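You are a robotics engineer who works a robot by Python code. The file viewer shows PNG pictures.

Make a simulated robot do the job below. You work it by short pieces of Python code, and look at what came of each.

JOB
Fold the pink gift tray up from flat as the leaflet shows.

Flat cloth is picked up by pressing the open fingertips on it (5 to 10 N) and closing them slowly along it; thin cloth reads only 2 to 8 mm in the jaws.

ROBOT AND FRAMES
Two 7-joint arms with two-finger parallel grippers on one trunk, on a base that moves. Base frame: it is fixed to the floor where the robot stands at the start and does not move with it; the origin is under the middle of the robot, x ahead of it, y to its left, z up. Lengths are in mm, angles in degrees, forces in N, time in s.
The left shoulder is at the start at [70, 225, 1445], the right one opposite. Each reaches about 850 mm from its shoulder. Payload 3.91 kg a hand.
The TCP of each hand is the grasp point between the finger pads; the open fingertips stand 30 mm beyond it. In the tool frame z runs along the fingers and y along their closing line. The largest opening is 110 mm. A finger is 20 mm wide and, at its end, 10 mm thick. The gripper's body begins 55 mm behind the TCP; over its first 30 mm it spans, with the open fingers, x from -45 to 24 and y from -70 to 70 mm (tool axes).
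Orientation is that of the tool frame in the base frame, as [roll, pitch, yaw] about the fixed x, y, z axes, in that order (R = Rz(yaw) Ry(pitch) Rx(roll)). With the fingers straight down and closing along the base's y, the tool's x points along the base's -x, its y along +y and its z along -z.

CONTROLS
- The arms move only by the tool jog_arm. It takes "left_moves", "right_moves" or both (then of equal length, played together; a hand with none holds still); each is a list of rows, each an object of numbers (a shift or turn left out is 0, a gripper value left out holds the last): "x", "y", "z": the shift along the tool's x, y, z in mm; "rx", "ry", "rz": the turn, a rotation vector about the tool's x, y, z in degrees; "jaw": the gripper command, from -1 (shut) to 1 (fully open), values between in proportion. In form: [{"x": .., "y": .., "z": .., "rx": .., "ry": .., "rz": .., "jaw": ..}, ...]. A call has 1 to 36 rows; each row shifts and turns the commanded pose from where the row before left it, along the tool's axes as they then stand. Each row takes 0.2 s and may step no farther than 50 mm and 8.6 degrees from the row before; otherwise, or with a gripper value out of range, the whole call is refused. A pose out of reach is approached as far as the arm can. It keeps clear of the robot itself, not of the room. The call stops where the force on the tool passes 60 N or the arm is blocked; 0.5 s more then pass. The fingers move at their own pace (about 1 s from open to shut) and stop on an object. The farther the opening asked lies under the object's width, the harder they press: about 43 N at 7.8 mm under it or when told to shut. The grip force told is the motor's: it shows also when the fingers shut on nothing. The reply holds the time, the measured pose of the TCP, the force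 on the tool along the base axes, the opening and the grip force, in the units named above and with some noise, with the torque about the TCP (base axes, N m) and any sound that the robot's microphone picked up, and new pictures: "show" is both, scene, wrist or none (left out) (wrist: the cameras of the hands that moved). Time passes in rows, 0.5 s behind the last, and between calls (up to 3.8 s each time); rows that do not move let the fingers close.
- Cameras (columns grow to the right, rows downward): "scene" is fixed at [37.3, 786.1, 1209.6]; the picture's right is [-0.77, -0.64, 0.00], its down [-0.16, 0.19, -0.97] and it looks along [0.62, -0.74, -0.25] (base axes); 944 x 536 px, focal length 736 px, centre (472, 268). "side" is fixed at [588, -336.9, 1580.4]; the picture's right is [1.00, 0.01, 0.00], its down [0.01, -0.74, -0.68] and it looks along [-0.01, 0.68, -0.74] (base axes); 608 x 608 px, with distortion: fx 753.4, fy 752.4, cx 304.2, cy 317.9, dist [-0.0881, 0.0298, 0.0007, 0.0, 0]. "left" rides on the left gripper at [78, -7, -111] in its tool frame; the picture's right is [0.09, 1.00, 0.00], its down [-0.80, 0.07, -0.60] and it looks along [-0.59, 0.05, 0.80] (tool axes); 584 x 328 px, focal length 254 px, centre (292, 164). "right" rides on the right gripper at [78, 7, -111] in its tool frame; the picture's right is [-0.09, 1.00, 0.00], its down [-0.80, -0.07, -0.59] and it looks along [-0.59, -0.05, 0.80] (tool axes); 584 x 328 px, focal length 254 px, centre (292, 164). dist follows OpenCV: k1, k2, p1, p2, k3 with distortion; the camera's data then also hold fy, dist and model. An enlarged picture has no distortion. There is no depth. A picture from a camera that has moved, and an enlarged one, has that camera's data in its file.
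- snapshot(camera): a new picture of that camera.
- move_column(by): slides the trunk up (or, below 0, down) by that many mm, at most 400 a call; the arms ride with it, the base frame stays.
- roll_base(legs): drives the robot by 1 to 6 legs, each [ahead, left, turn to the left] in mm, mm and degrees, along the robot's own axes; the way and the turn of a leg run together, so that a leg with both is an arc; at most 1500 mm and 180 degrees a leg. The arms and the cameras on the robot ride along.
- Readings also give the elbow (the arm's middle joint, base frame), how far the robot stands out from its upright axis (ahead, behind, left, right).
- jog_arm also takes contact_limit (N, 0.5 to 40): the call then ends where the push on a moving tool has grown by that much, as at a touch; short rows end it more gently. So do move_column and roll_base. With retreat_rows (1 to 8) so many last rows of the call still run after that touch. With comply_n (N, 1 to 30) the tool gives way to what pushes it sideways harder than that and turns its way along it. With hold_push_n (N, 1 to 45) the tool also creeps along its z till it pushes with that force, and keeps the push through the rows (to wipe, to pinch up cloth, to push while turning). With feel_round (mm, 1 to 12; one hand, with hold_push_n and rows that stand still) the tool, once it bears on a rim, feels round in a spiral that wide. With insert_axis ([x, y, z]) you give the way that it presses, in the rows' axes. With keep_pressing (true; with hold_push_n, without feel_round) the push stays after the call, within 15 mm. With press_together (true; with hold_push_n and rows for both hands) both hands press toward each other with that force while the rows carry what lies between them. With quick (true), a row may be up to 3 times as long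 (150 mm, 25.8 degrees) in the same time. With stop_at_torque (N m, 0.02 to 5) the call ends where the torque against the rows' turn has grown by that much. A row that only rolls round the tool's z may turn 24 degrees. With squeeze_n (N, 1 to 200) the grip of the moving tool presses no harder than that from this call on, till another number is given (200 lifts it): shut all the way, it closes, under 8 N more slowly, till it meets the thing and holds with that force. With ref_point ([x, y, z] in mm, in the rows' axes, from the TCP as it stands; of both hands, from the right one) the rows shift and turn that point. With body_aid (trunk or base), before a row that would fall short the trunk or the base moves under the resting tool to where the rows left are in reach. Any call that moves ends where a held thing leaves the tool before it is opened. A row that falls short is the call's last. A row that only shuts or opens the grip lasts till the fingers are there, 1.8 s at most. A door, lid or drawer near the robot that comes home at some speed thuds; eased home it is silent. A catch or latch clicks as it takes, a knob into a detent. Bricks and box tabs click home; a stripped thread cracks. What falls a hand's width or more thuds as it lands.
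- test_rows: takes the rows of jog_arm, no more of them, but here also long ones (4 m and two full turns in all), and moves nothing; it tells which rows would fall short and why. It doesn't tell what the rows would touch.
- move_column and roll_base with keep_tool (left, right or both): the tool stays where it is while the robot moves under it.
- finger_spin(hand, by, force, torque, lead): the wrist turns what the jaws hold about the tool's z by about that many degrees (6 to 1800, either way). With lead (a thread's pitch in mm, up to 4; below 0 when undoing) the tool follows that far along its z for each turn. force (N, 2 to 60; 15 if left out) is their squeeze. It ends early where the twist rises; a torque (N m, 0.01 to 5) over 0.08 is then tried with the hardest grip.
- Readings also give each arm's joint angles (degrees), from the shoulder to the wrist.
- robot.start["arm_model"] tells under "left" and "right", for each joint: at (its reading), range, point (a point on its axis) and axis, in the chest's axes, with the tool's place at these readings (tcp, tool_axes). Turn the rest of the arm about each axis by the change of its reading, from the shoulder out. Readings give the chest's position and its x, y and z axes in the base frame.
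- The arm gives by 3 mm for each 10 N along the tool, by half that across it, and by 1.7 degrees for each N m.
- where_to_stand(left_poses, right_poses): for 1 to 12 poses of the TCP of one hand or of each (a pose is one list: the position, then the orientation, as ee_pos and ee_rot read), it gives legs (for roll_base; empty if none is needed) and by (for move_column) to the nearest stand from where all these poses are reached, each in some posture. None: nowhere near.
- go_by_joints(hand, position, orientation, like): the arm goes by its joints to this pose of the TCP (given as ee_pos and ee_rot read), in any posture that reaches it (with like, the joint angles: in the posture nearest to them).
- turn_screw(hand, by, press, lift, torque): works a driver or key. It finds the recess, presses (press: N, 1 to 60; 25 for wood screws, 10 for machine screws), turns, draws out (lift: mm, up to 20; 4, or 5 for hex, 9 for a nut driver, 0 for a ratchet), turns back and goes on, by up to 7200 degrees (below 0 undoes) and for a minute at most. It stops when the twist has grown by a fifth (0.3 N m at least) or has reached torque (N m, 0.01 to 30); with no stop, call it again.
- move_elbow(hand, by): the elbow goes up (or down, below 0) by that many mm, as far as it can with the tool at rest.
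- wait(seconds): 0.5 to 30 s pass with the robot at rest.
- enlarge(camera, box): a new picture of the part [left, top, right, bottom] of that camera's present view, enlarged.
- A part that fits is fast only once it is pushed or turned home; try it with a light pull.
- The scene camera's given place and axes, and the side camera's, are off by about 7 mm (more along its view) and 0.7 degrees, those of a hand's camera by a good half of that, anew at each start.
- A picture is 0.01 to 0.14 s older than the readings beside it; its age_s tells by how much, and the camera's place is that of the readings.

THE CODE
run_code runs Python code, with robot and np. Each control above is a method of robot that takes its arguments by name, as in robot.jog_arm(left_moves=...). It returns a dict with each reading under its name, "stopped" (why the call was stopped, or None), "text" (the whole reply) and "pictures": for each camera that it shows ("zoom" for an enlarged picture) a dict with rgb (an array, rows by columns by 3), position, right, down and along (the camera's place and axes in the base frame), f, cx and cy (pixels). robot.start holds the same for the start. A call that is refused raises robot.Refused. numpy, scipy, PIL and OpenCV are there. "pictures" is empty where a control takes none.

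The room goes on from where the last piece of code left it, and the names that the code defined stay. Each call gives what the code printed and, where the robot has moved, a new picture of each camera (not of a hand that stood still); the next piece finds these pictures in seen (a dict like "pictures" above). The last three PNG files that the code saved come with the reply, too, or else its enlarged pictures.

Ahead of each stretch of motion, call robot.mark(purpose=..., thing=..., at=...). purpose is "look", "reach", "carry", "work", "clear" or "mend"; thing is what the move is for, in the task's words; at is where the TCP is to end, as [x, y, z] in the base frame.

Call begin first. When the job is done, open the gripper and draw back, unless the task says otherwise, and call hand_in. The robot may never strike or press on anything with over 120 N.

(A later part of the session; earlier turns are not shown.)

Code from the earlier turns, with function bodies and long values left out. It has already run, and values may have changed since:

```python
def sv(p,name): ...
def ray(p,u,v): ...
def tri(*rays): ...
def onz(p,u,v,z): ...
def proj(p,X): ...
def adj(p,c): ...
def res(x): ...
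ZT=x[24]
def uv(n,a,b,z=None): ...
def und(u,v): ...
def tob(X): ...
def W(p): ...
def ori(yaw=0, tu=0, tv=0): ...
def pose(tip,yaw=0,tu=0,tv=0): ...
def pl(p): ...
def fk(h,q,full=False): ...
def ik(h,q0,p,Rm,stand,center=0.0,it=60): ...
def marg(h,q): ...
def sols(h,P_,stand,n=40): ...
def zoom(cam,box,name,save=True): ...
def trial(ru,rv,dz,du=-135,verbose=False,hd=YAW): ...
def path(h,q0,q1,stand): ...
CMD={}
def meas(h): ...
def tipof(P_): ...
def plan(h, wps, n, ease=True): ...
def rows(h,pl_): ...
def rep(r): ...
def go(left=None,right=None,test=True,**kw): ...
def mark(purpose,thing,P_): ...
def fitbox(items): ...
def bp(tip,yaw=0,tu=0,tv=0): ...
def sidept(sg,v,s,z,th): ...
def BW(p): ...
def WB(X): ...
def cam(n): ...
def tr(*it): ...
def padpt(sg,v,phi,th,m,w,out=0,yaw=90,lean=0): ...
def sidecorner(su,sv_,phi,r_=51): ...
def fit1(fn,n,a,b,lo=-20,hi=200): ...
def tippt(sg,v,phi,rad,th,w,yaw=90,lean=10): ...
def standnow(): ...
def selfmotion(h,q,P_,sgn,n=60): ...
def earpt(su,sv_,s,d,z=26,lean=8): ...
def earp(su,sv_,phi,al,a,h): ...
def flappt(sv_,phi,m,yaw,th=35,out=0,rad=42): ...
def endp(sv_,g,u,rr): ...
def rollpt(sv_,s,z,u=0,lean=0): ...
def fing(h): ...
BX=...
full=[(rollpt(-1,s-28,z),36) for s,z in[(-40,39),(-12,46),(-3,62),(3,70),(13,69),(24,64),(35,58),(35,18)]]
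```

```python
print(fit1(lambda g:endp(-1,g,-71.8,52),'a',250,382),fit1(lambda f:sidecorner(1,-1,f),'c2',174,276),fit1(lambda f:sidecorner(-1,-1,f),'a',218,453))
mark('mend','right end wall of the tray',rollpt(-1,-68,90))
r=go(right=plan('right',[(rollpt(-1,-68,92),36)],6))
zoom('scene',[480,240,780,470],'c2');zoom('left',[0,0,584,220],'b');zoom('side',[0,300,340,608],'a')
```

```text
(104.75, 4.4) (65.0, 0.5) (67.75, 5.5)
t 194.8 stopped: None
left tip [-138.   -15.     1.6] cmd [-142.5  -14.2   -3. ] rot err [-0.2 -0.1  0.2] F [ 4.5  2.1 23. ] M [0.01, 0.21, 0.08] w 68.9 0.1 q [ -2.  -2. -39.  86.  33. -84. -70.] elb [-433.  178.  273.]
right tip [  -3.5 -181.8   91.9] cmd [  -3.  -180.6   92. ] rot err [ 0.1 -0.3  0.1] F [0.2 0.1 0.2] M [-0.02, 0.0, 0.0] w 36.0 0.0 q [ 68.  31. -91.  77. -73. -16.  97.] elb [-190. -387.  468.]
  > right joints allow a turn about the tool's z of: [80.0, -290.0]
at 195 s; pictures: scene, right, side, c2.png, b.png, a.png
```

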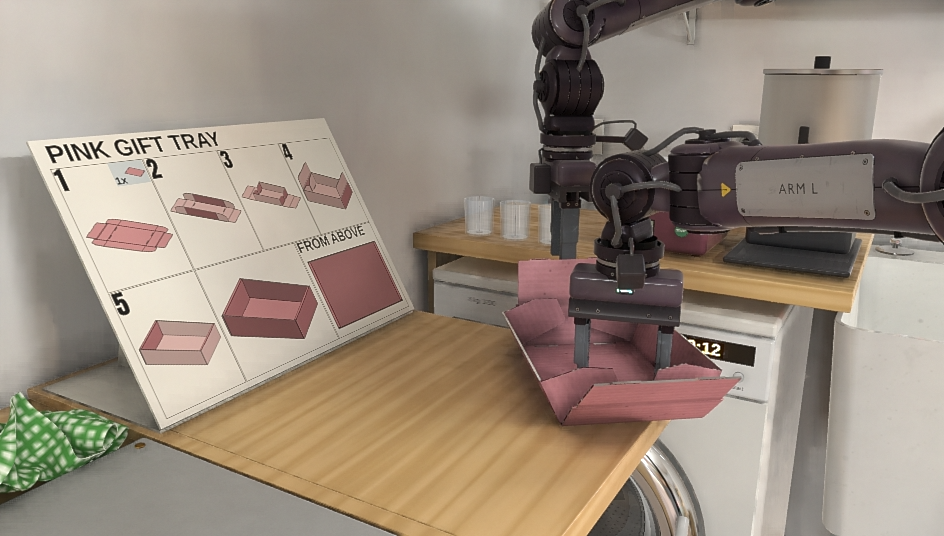

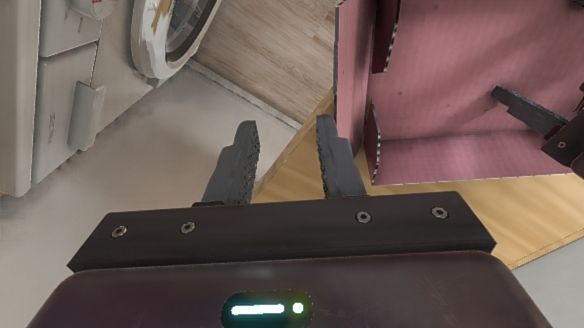

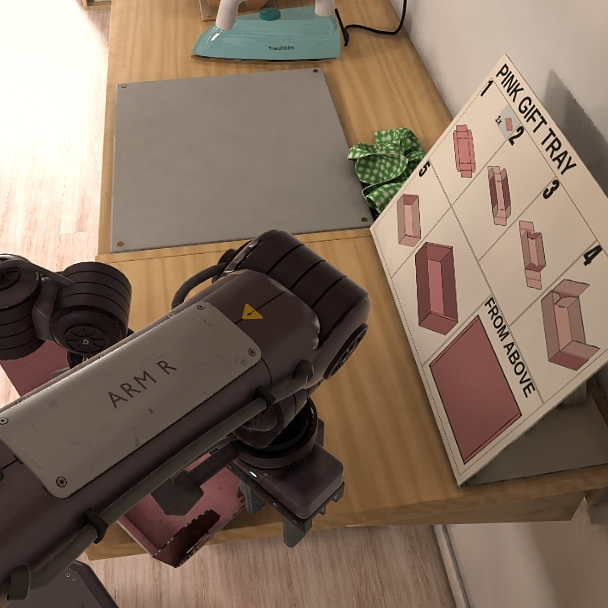

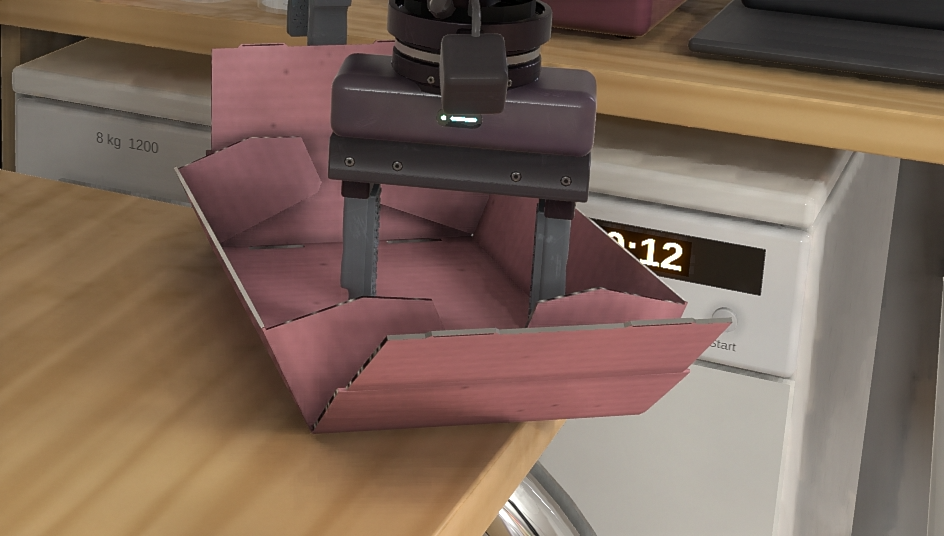

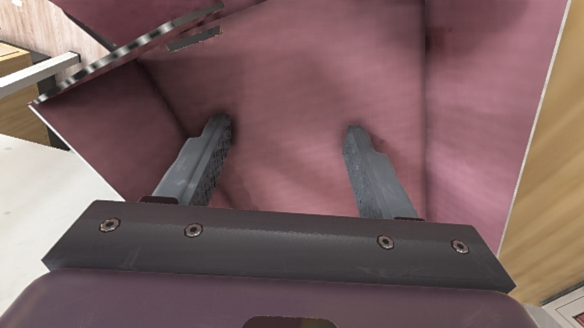

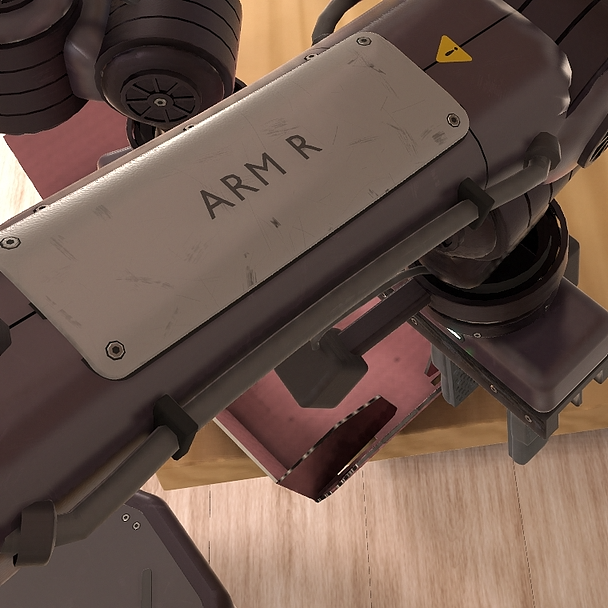

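```python
f1=fit1(lambda f:sidecorner(1,1,f),'c2',264,328);f2=fit1(lambda f:sidecorner(-1,1,f),'c2',687,304);print(f1,f2,fit1(lambda f:sidecorner(1,-1,f),'c2',176,168))
print(fit1(lambda a:earp(1,1,f1[0],a,66.6,34),'c2',431,299,50,130),fit1(lambda a:earp(-1,1,f2[0],a,66.6,34),'c2',541,301,50,130),fit1(lambda a:earp(1,1,f1[0],a,42,47),'c2',358,296,50,130),fit1(lambda a:earp(-1,1,f2[0],a,42,47),'c2',603,289,50,130))
print(tr(('c2',541,301),('b',222,5)),tr(('c2',687,304),('b',29,104)),fit1(lambda g:endp(-1,g,65.7,107.2),'c2',212,48))
p,Rm=meas('left');CMD['left']=(np.r_[CMD['left'][0][:2],p[2]-9],CMD['left'][1])
PLl=plan('left',[(bp([-10,38,25],-108),70),(bp([-3,62,68],-96),70),(bp([1,104,72],-90),110,1.5),(bp([1,107,65],-90),110,2)],15)
print(robot.test_rows(left_moves=rows('left',PLl))['text'])
```

```text
(66.25, 1.5) (68.75, 1.3) (66.0, 1.1)
(84.25, 1.6) (83.25, 1.6) (86.75, 4.0) (82.25, 2.1)
(array([-12.8, 115.2,  55.5]), 7.5) (array([-89.4, 106.6,  48.4]), 0.9) (67.5, 0.3)
every row is in reach
at 195 s; pictures: scene, side
```

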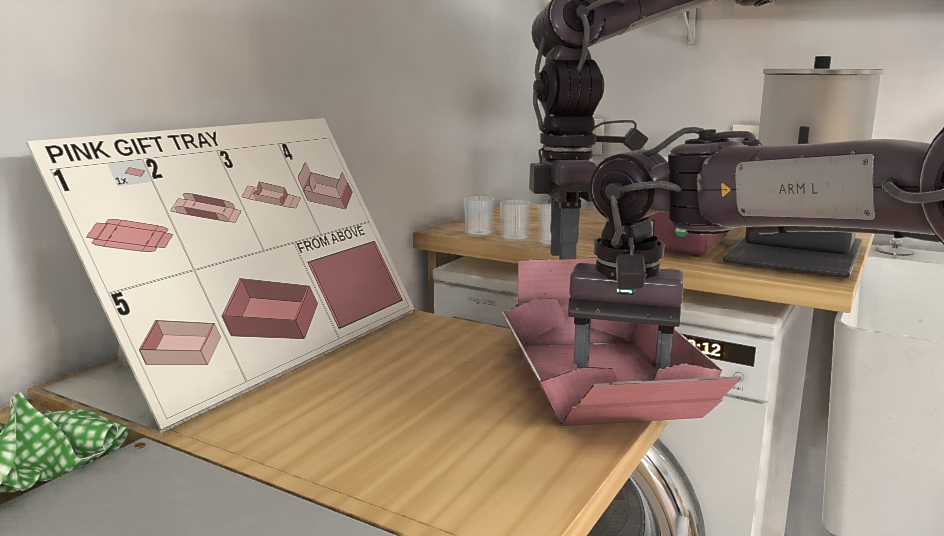

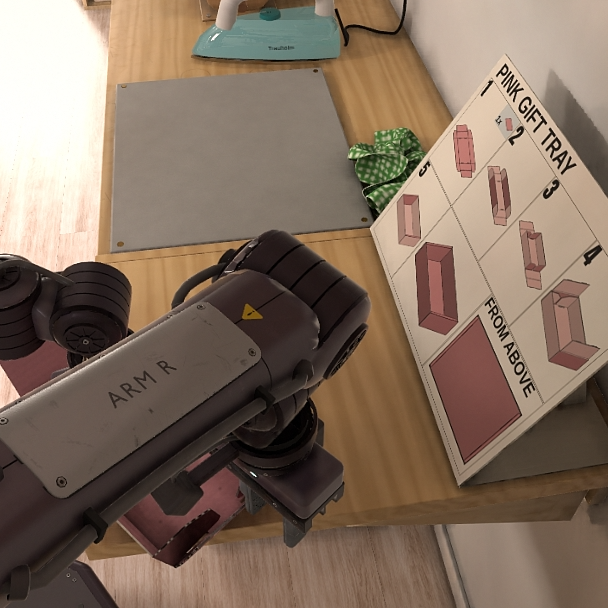

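```python
mark('reach','the two ears at the left end',bp([1,107,60],-90))
r=go(left=plan('left',[(bp([-10,38,28],-108),70),(bp([-3,62,72],-96),70),(bp([1,104,75],-90),110,1.5),(bp([1,107,67],-90),110,2)],15))
CMD['left']=meas('left')
zoom('scene',[480,240,780,470],'c2');zoom('left',[130,60,450,220],'b')
```

```text
t 198.2 stopped: None
left tip [-169.5   45.9   65.3] cmd [-169.9   45.5   67. ] rot err [-0.1  0.1  0.1] F [0.2 0.7 0.9] M [-0.03, 0.02, -0.02] w 109.8 0.0 q [ -6.  12. -44. 107.  46. -96. -54.] elb [-454.  248.  277.]
right tip [  -2.2 -181.3   91.9] cmd [  -3.  -180.6   92. ] rot err [ 0.  -0.2  0.1] F [0.3 0.3 0.1] M [-0.04, 0.01, 0.01] w 36.0 0.0 q [ 68.  31. -91.  77. -73. -16.  97.] elb [-188. -391.  470.]
  > left joints allow a turn about the tool's z of: [190.0, -20.0]
at 198 s; pictures: scene, left, side, c2.png, b.png
```

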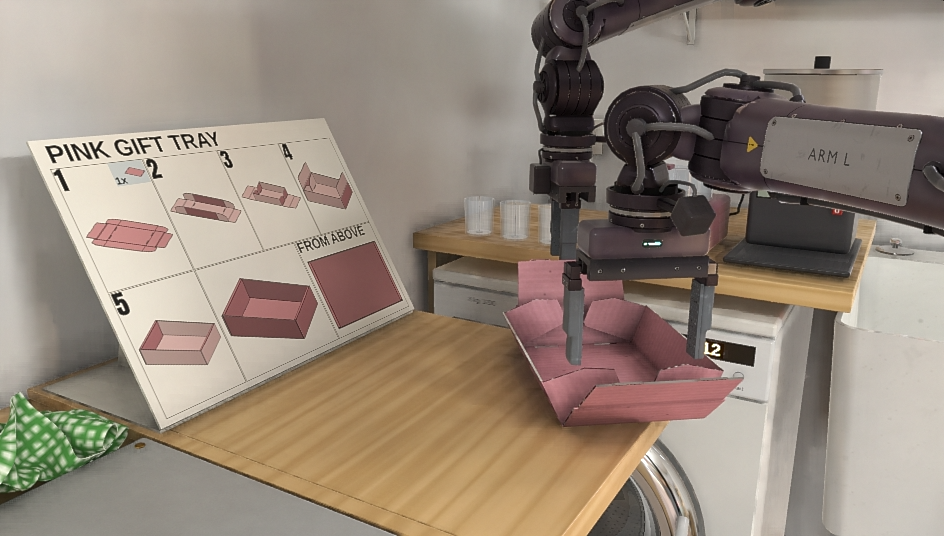

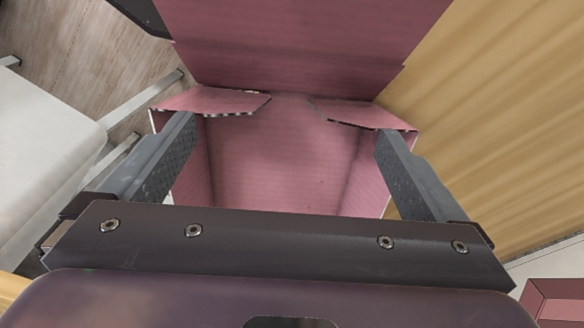

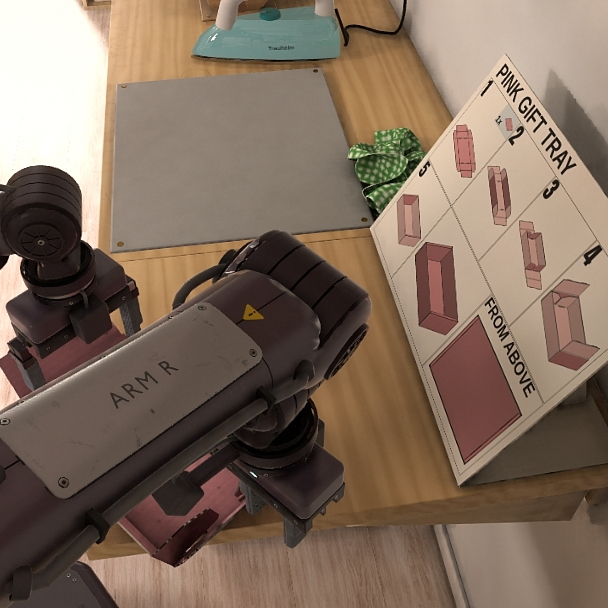

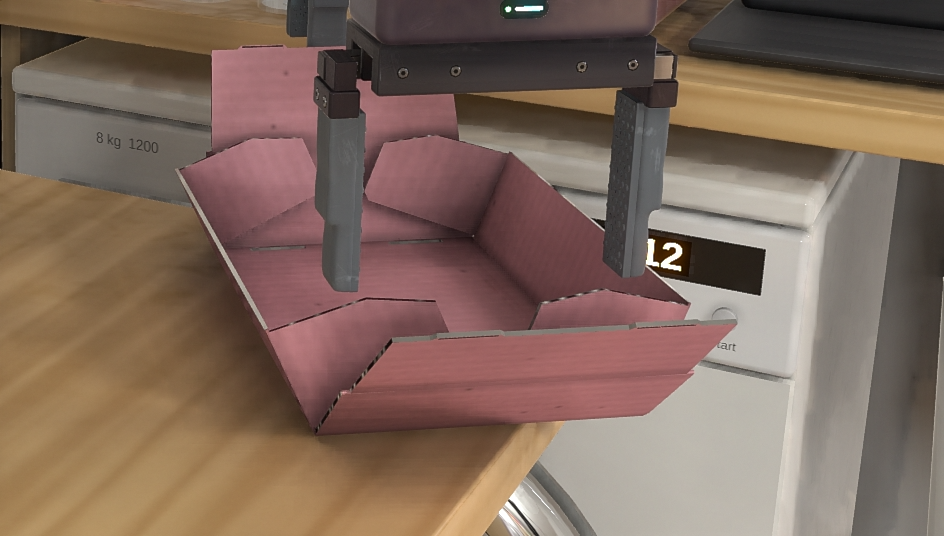

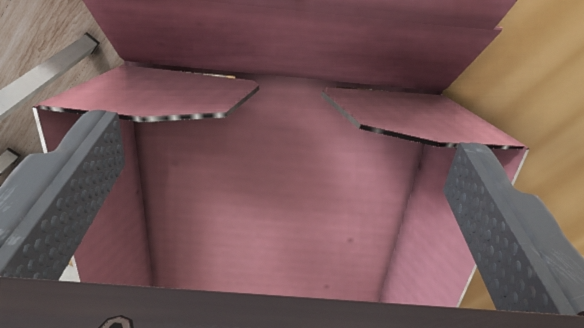

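```python
BX=fitbox([('c2',317,432,(72,107)),('c2',645,413,(-72,107)),('c2',472,236,(-71.2,-105)),('c2',277,247,(37.7,-101.4))])
for nm,a,b,z in [('near corner',140,120,58.6),('far corner',430,143,59.4),('near tip',227,114,55.4),('far tip',360,126,57.4),('near pad',119,112,65.3),('far pad',458,144,65.3),('near wall',35,107,46.9),('far wall',528,149,46),('hinge n',126,61,0),('hinge f',441,94,0)]:
    print(nm,WB(uv('b',a,b,ZT+z)[1]))
fing('left')
print(tr(('c2',363,298),('b',430,143)),tr(('c2',608,291),('b',140,120)),tr(('c2',358,291),('b',458,144)),tr(('c2',623,277),('b',119,112)))
```

```text
box [-108.9  -39.3] 36.88 res [1.  1.1 0.3 1. ]
near corner [-49.7 108.2  58.6]
far corner [ 50.7 109.4  59.4]
near tip [-20.6 111.7  55.4]
far tip [ 25.6 112.6  57.4]
near pad [-54.  113.8  65.3]
far pad [ 58.  112.9  65.3]
near wall [-90.8 103.8  46.9]
far wall [ 94.  103.8  46. ]
hinge n [-71.7 106.6   0. ]
hinge f [ 71.3 104.9   0. ]
left [array([-62.2,  94.6,  65.4]), array([-62.2, 114.6,  65.4])]
left [array([-52.2,  94.6,  65.4]), array([-52.2, 114.6,  65.4])]
left [array([57.6, 94.4, 65.2]), array([ 57.6, 114.4,  65.2])]
left [array([67.6, 94.4, 65.2]), array([ 67.6, 114.4,  65.2])]
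(array([ 52.7, 107.7,  58.3]), 1.7) (array([-50.5, 107.4,  56.8]), 0.2) (array([ 58.1, 112.8,  64.9]), 0.1) (array([-53.8, 113.9,  65.5]), 0.2)
at 198 s; pictures: none, as the robot has not moved
```

```python
mark('work','both long walls, by their ears',bp([0,103.5,45],-90))
PLl=plan('left',[(bp([0.8,107,56.5],-90),110)],3,False)
ws=np.linspace(110,66,14)[1:]
for i,w in enumerate(ws):
    k=(i+1)/len(ws);z=np.sqrt(60.5**2-(72-w/2)**2)-0.6-1.2-1.3*k
    PLl.append((*bp([0.8*(1-k),107-3.5*k,z],-90),float(w)))
PLl+=[PLl[-1]]*2
r=go(left=PLl)
zoom('scene',[480,240,780,470],'c2');zoom('left',[130,60,450,220],'b')
```

```text
t 202.5 stopped: None
left tip [-171.4   43.7   46.6] cmd [-171.    43.5   43.2] rot err [ 0.4  0.  -0.1] F [-0.9  1.1 13. ] M [0.16, -0.01, 0.06] w 65.4 0.0 q [ -7.  10. -42. 104.  45. -93. -55.] elb [-456.  239.  275.]
right tip [  -2.7 -181.2   91.9] cmd [  -3.  -180.6   92. ] rot err [ 0.  -0.2  0.1] F [0.4 0.3 0. ] M [0.04, 0.0, 0.0] w 36.0 0.1 q [ 68.  31. -91.  76. -73. -16.  97.] elb [-185. -385.  469.]
  > left joints allow a turn about the tool's z of: [210.0, -40.0]
at 203 s; pictures: scene, left, side, c2.png, b.png
```

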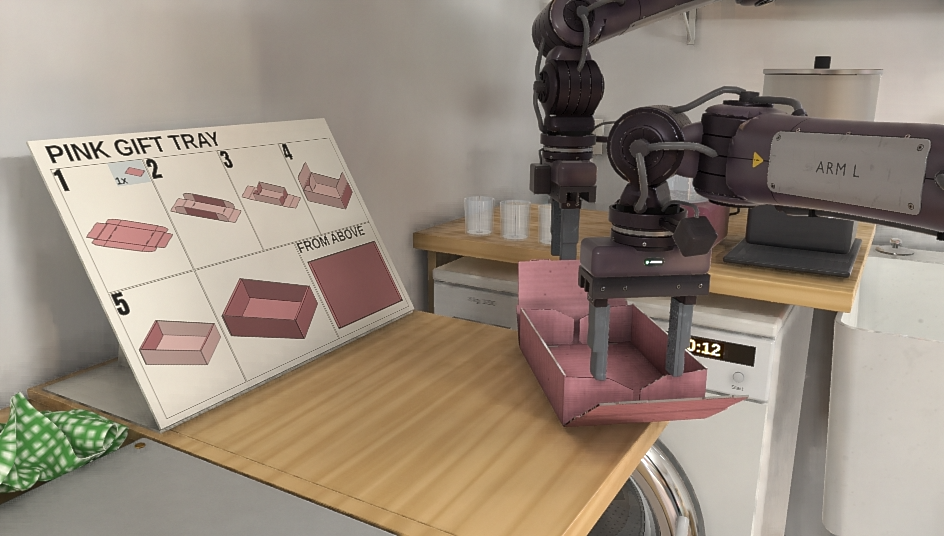

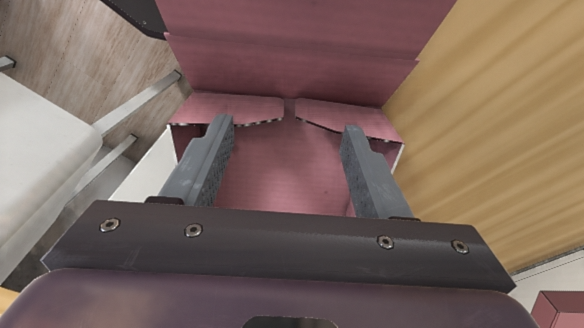

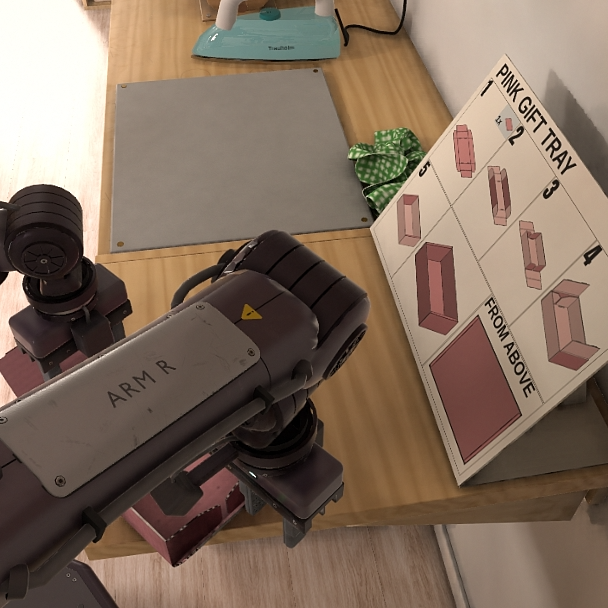

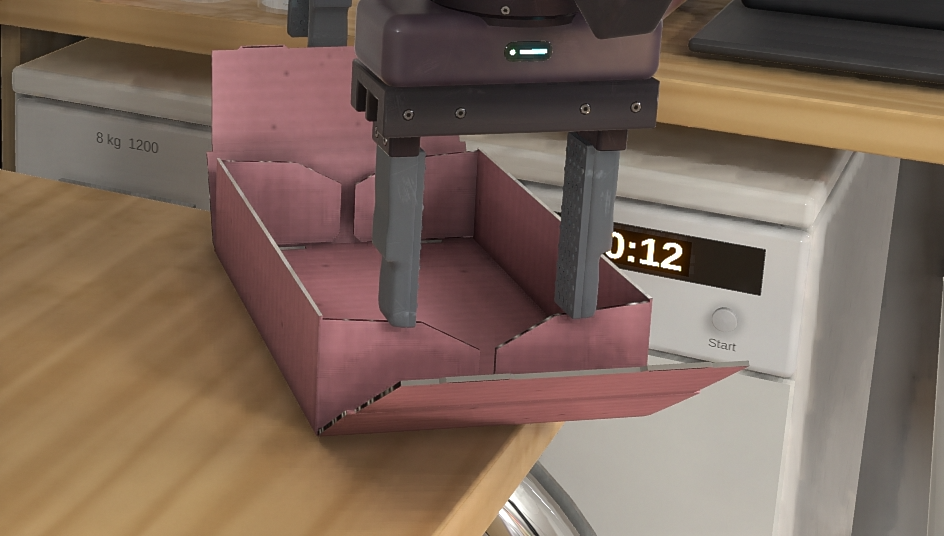

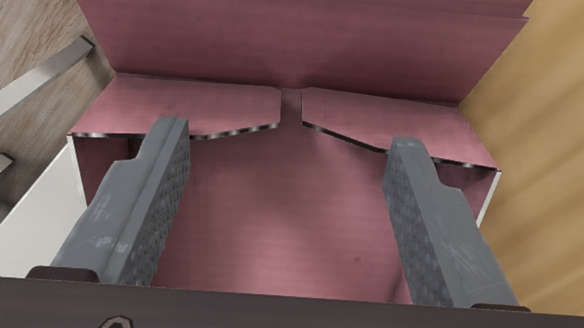

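```python
BX=fitbox([('c2',319,433,(72,107)),('c2',647,413,(-72,107)),('c2',474,236,(-71.2,-104)),('c2',213,247,(72.5,-106))])
print(fit1(lambda f:sidecorner(1,1,f),'c2',320,317),fit1(lambda f:sidecorner(-1,1,f),'c2',651,298),fit1(lambda f:sidecorner(1,-1,f),'c2',219,158),fit1(lambda f:sidecorner(-1,-1,f),'c2',479,150))
CMD['right']=meas('right')
mark('work','inner wall at the right end',rollpt(-1,11,57))
r=go(right=plan('right',[(rollpt(-1,s-28,z),36) for s,z in[(-25,90),(-2,94),(13,92),(28,83.5),(38,69),(39.5,58)]],14))
zoom('scene',[480,240,680,380],'c2');zoom('right',[200,0,460,200],'b');zoom('side',[80,420,280,600],'a')
```

```text
box [-109.7  -39.7] 36.92 res [0.8 1.1 0.8 0.9]
(90.25, 0.1) (91.25, 1.4) (91.0, 1.3) (91.75, 1.2)
t 205.7 stopped: None
left tip [-171.3   43.2   46.5] cmd [-171.    43.5   43.2] rot err [ 0.1  0.1 -0.2] F [-1.7 -0.4 12.2] M [0.09, -0.01, 0.03] w 65.3 0.1 q [ -7.  10. -42. 104.  45. -93. -55.] elb [-456.  236.  270.]
right tip [ -52.7 -116.3   56.8] cmd [ -52.9 -115.2   58. ] rot err [ 0.1 -0.3 -0.1] F [0.5 1.2 1.3] M [0.09, 0.02, -0.04] w 36.2 0.6 q [ 65.  24. -96.  80. -69. -20. 107.] elb [-183. -355.  450.]
  > right joints allow a turn about the tool's z of: [70.0, -300.0]
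at 206 s; pictures: scene, right, side, c2.png, b.png, a.png
```

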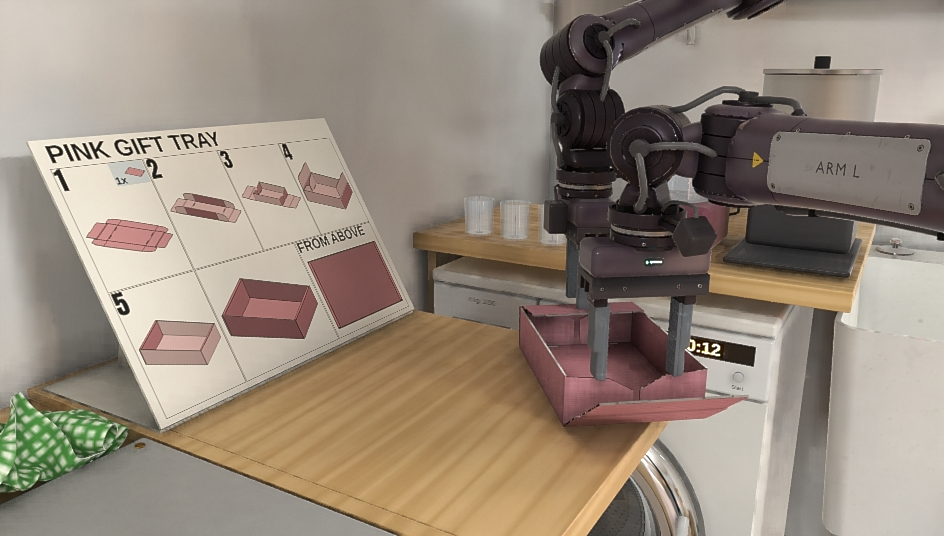

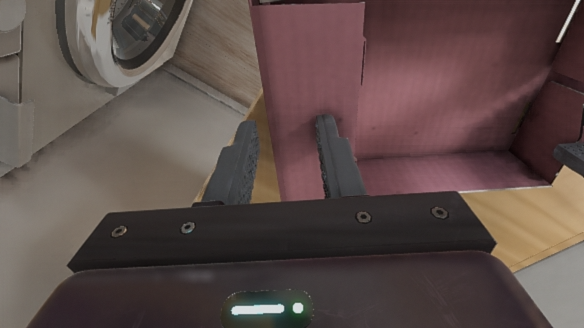

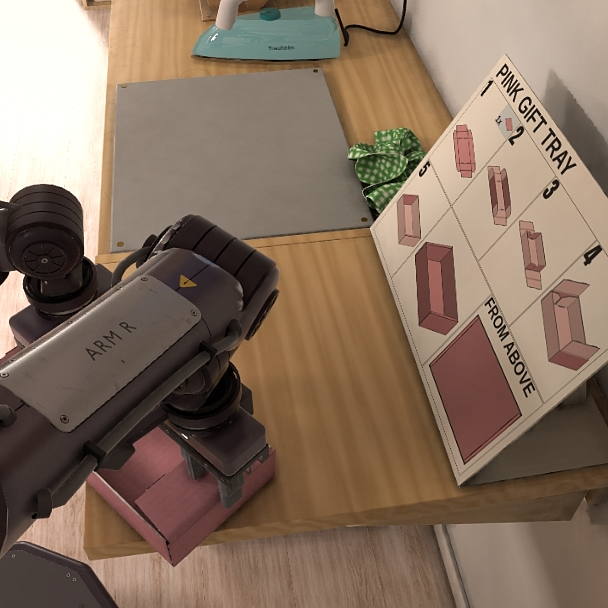

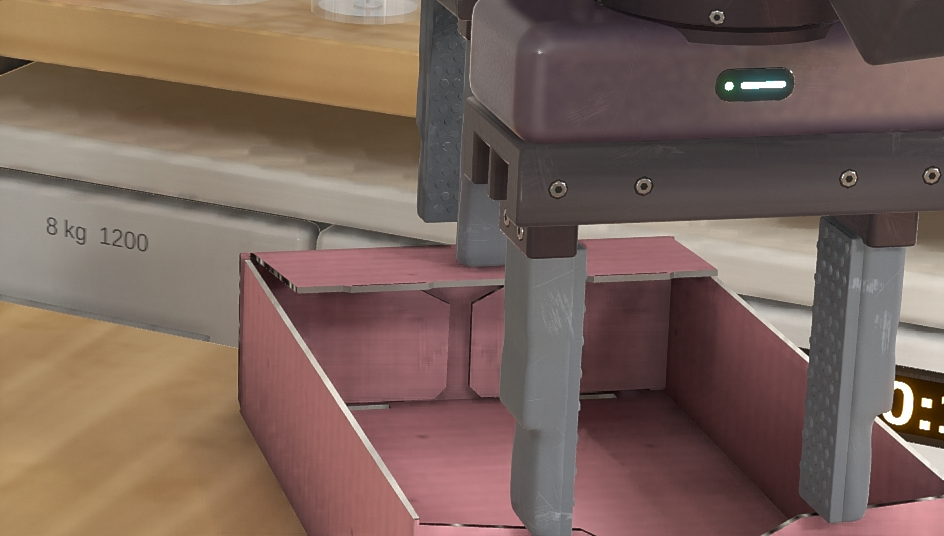

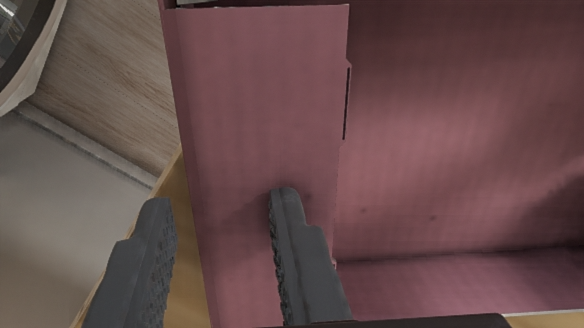

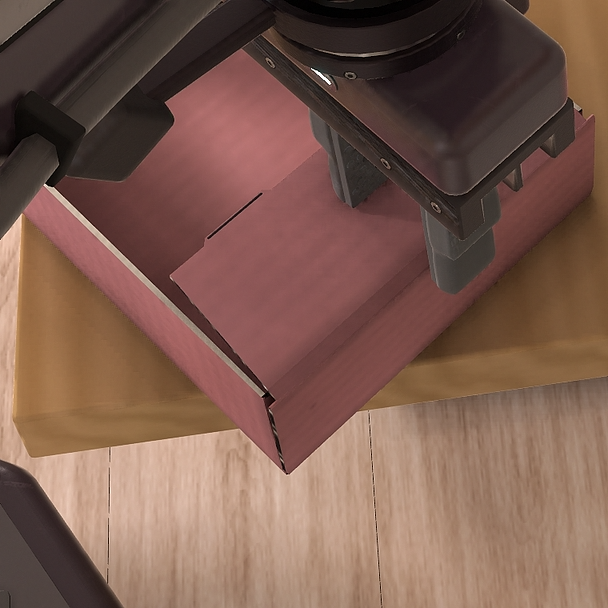

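```python
mark('work','inner wall at the right end',rollpt(-1,2.5,18))
PLr=plan('right',[(rollpt(-1,9.5,46),36),(rollpt(-1,8,32),36),(rollpt(-1,6,20),36)],7)
PLr+=[(*rollpt(-1,s,z),w) for s,z,w in[(5.3,19,31),(4.5,18,26),(3.7,18,21),(3,18,16),(3,18,16)]]
r=go(right=PLr,squeeze_n=20)
zoom('scene',[480,240,680,380],'c2');zoom('right',[200,0,460,200],'b');zoom('side',[80,420,280,600],'a')
```

```text
t 208.8 stopped: None
left tip [-169.4   42.3   47.4] cmd [-171.    43.5   43.2] rot err [-0.4 -0.2 -0.3] F [ 1.7 -4.1  9.5] M [-0.09, -0.04, -0.02] w 65.4 0.1 q [ -7.   9. -42. 104.  45. -93. -56.] elb [-457.  233.  270.]
right tip [ -50.1 -118.6   18.5] cmd [ -47.8 -122.    18. ] rot err [0.6 0.5 0.1] F [-3.9  6.1  1.2] M [0.18, 0.12, 0.02] w 16.5 4.4 q [ 62.  22. -98.  73. -64. -19. 101.] elb [-186. -343.  433.]
  > right joints allow a turn about the tool's z of: [230.0, -300.0]
at 209 s; pictures: scene, right, side, c2.png, b.png, a.png
```

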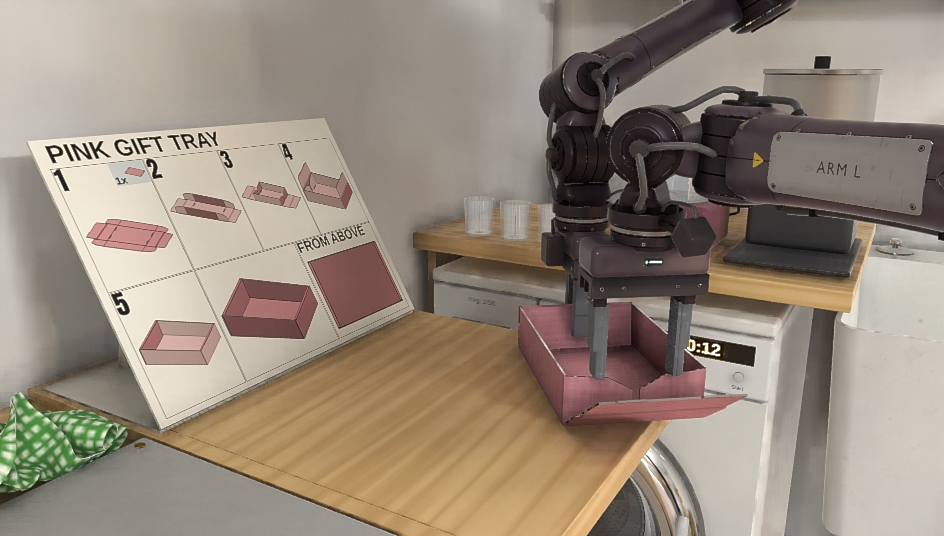

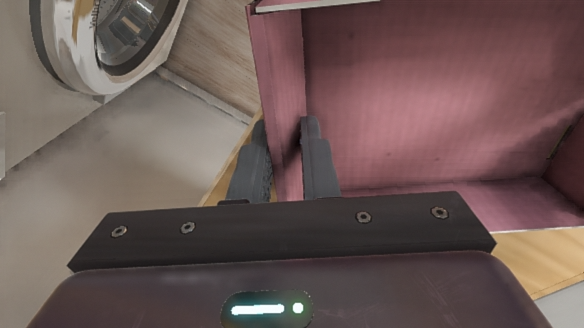

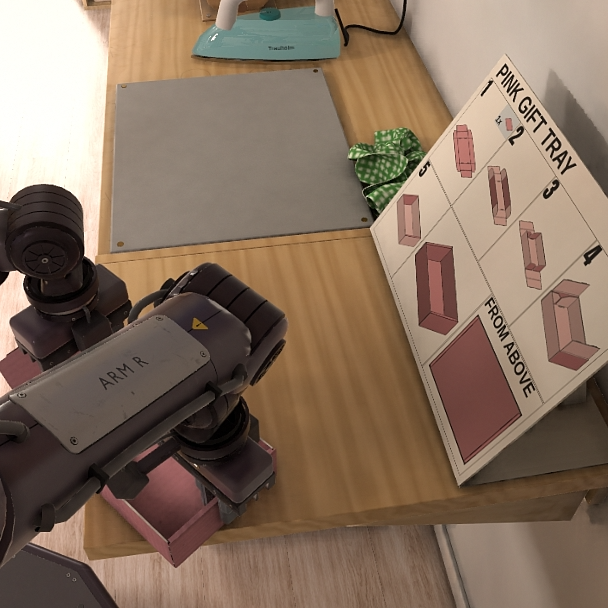

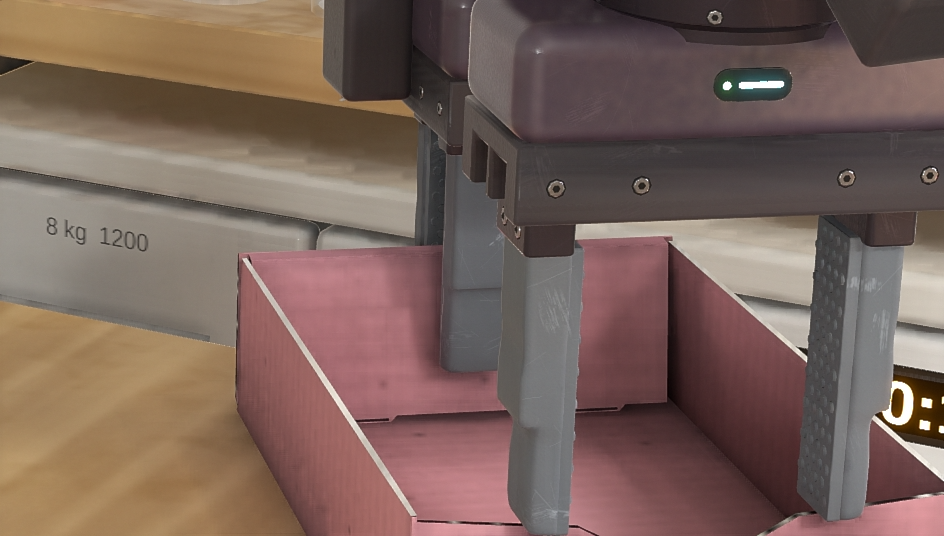

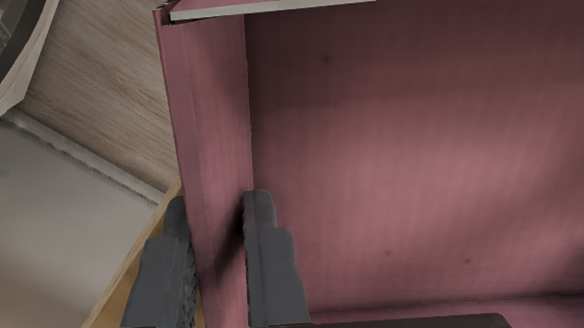

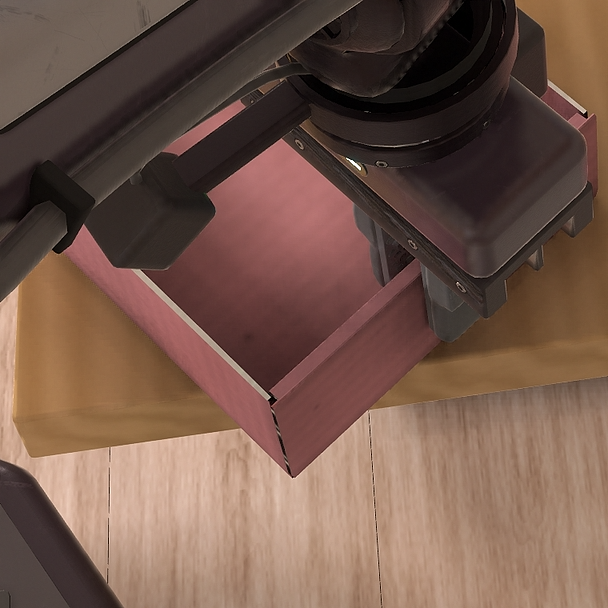

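```python
r=go(right=[(*rollpt(-1,2.8,18),w) for w in(12,8,4,4,4,4)],squeeze_n=35)
zoom('scene',[480,240,680,380],'c2');zoom('right',[200,0,460,200],'b');zoom('side',[80,420,280,600],'a')
```

```text
t 210.5 stopped: None
left tip [-169.5   42.5   47.5] cmd [-171.    43.5   43.2] rot err [-0.  -0.1 -0.2] F [ 2.  -2.5 10.5] M [-0.04, -0.01, -0.07] w 65.4 0.1 q [ -7.   9. -42. 104.  45. -93. -56.] elb [-457.  233.  270.]
right tip [ -47.9 -123.4   19.1] cmd [ -47.7 -122.2   18. ] rot err [ 0.   0.1 -0.2] F [-2.  2.  4.] M [0.04, -0.03, 0.0] w 6.1 15.2 q [ 62.  22. -98.  73. -64. -19. 102.] elb [-186. -344.  431.]
  > right joints allow a turn about the tool's z of: [230.0, -300.0]
at 211 s; pictures: scene, right, side, c2.png, b.png, a.png
```

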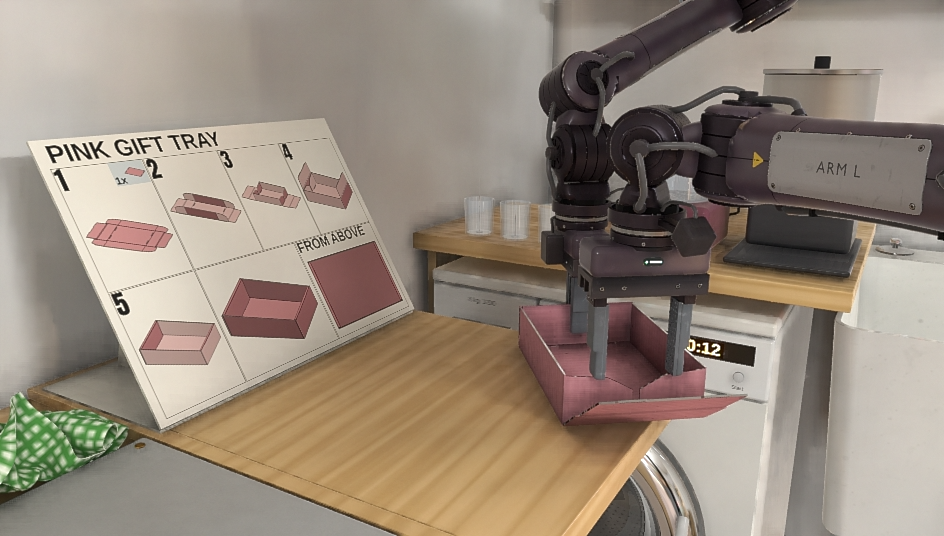

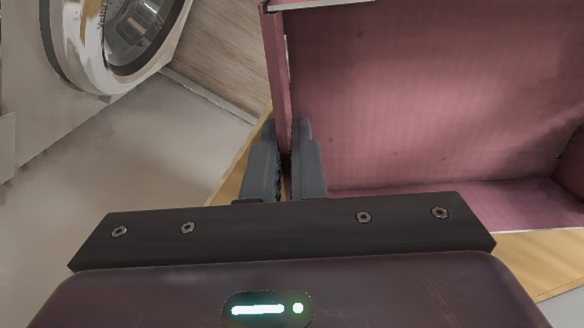

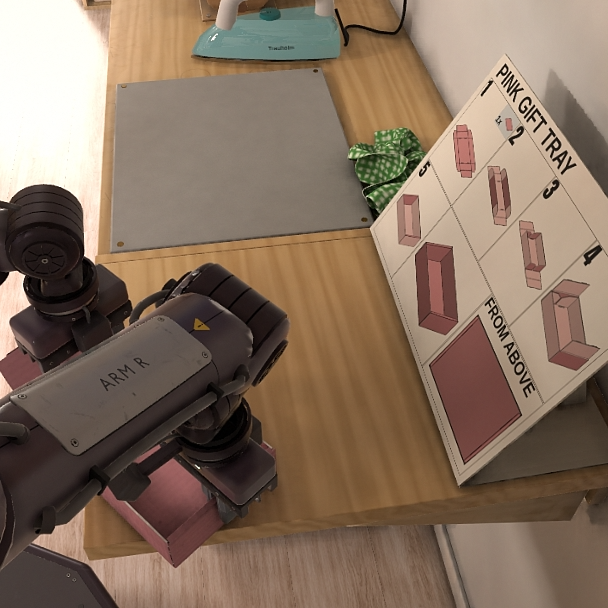

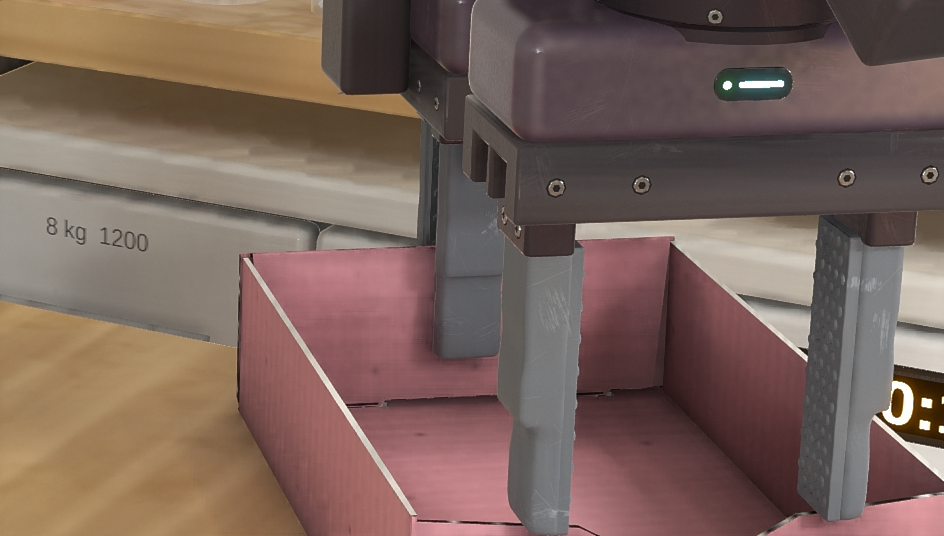

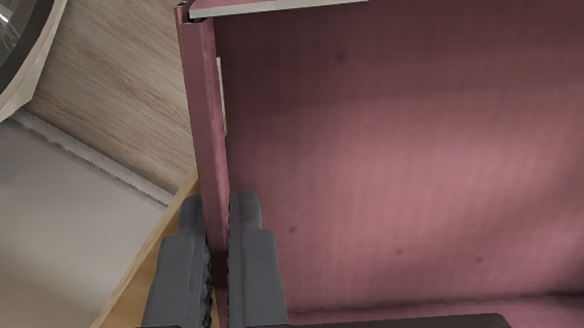

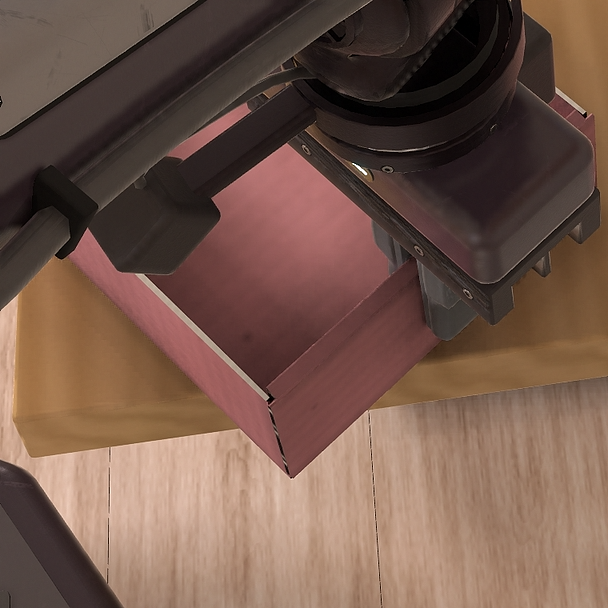

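```python
print(r['text'])
zoom('scene',[540,325,640,360],'c2');zoom('right',[255,0,325,90],'b');zoom('scene',[510,295,570,325],'c3')
```

```text
time_s: 210.5
left_ee_pos: [353.5, 167.8, 950.6]
left_ee_rot: [179.9, 0.1, 138.0]
left_force: [2.5, -2.1, 10.5]
left_mean force: [2.2, -1.77, 10.41]
left_moment: [-0.04, -0.02, -0.07]
left_gripper_width: 65.4
left_grasp_force: 0.1
left_joint angles: [-7.1, 9.3, -42.1, 103.8, 45.1, -92.8, -55.5]
left_elbow: [34.4, 298.6, 1143.4]
right_ee_pos: [505.5, 29.0, 922.2]
right_ee_rot: [179.9, -0.1, -132.0]
right_force: [-2.4, 1.6, 4.0]
right_mean force: [-1.06, 1.38, 4.41]
right_moment: [0.04, -0.02, 0.0]
right_gripper_width: 6.1
right_grasp_force: 15.2
right_joint angles: [62.0, 21.9, -97.9, 72.9, -64.2, -19.2, 101.6]
right_elbow: [412.9, -214.6, 1304.4]
right joints allow a turn about the tool's z of: [230.0, -300.0]
trunk travel left (down, up): [-939.0, 1.0]
robot x, y, heading: [34.4, 34.6, 11.1]
stands out: [539.0, 265.0, 328.0, 392.0]
chest position: [40.1, 35.1, 1444.8]
chest axes: [[0.9809, 0.1945, -0.0023], [-0.1945, 0.9809, 0.0004], [0.0024, 0.0, 1.0]]
at 211 s; pictures: c2.png, b.png, c3.png
```

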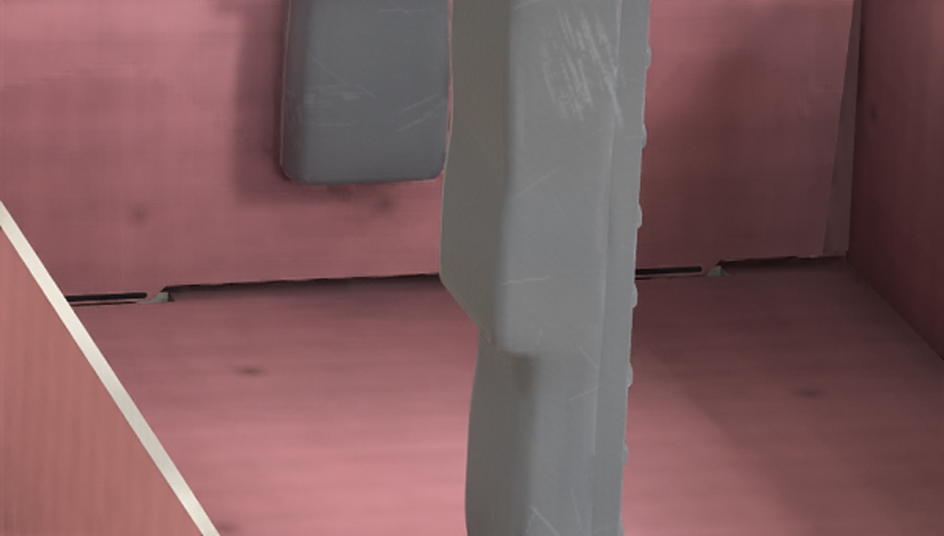

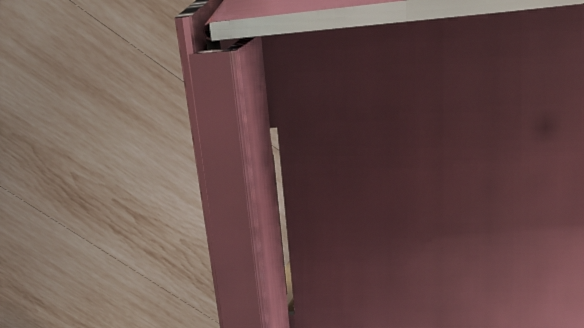

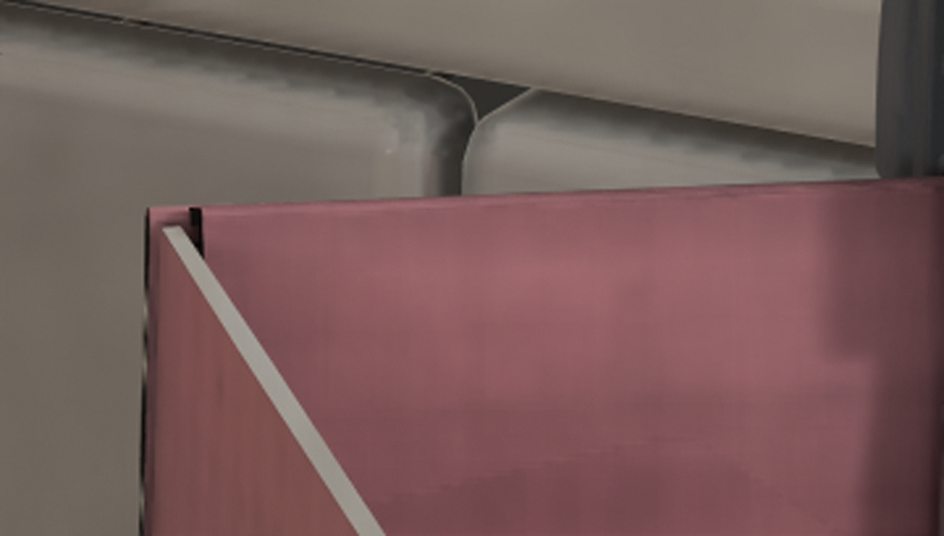

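```python
mark('work','tabs of the right inner wall',rollpt(-1,2.8,14))
PLr=[(*rollpt(-1,2.8,z),4) for z in (16,14,12,10,8)]
r=go(right=PLr,contact_limit=30)
print([l for l in r['text'].split('\n') if 'sound' in l or 'click' in l])
zoom('scene',[540,325,640,360],'c2');zoom('right',[255,0,325,90],'b')
```

```text
t 211.8 stopped: None
left tip [-169.6   42.5   47.5] cmd [-171.    43.5   43.2] rot err [-0.1 -0.2 -0.2] F [ 2.5 -2.4  9.3] M [-0.07, -0.09, -0.08] w 65.5 0.0 q [ -7.   9. -42. 104.  45. -93. -56.] elb [-458.  233.  272.]
right tip [ -47.3 -121.4   15.3] cmd [ -47.7 -122.2    8. ] rot err [ 0.3 -0.  -0.2] F [-3.6  0.1 18.2] M [0.1, 0.08, -0.01] w 6.5 17.2 q [ 62.  21. -98.  72. -64. -19. 101.] elb [-186. -345.  435.]
  > right joints allow a turn about the tool's z of: [230.0, -300.0]
  > heard: click, click
['heard: click, click']
at 212 s; pictures: scene, right, side, c2.png, b.png
```

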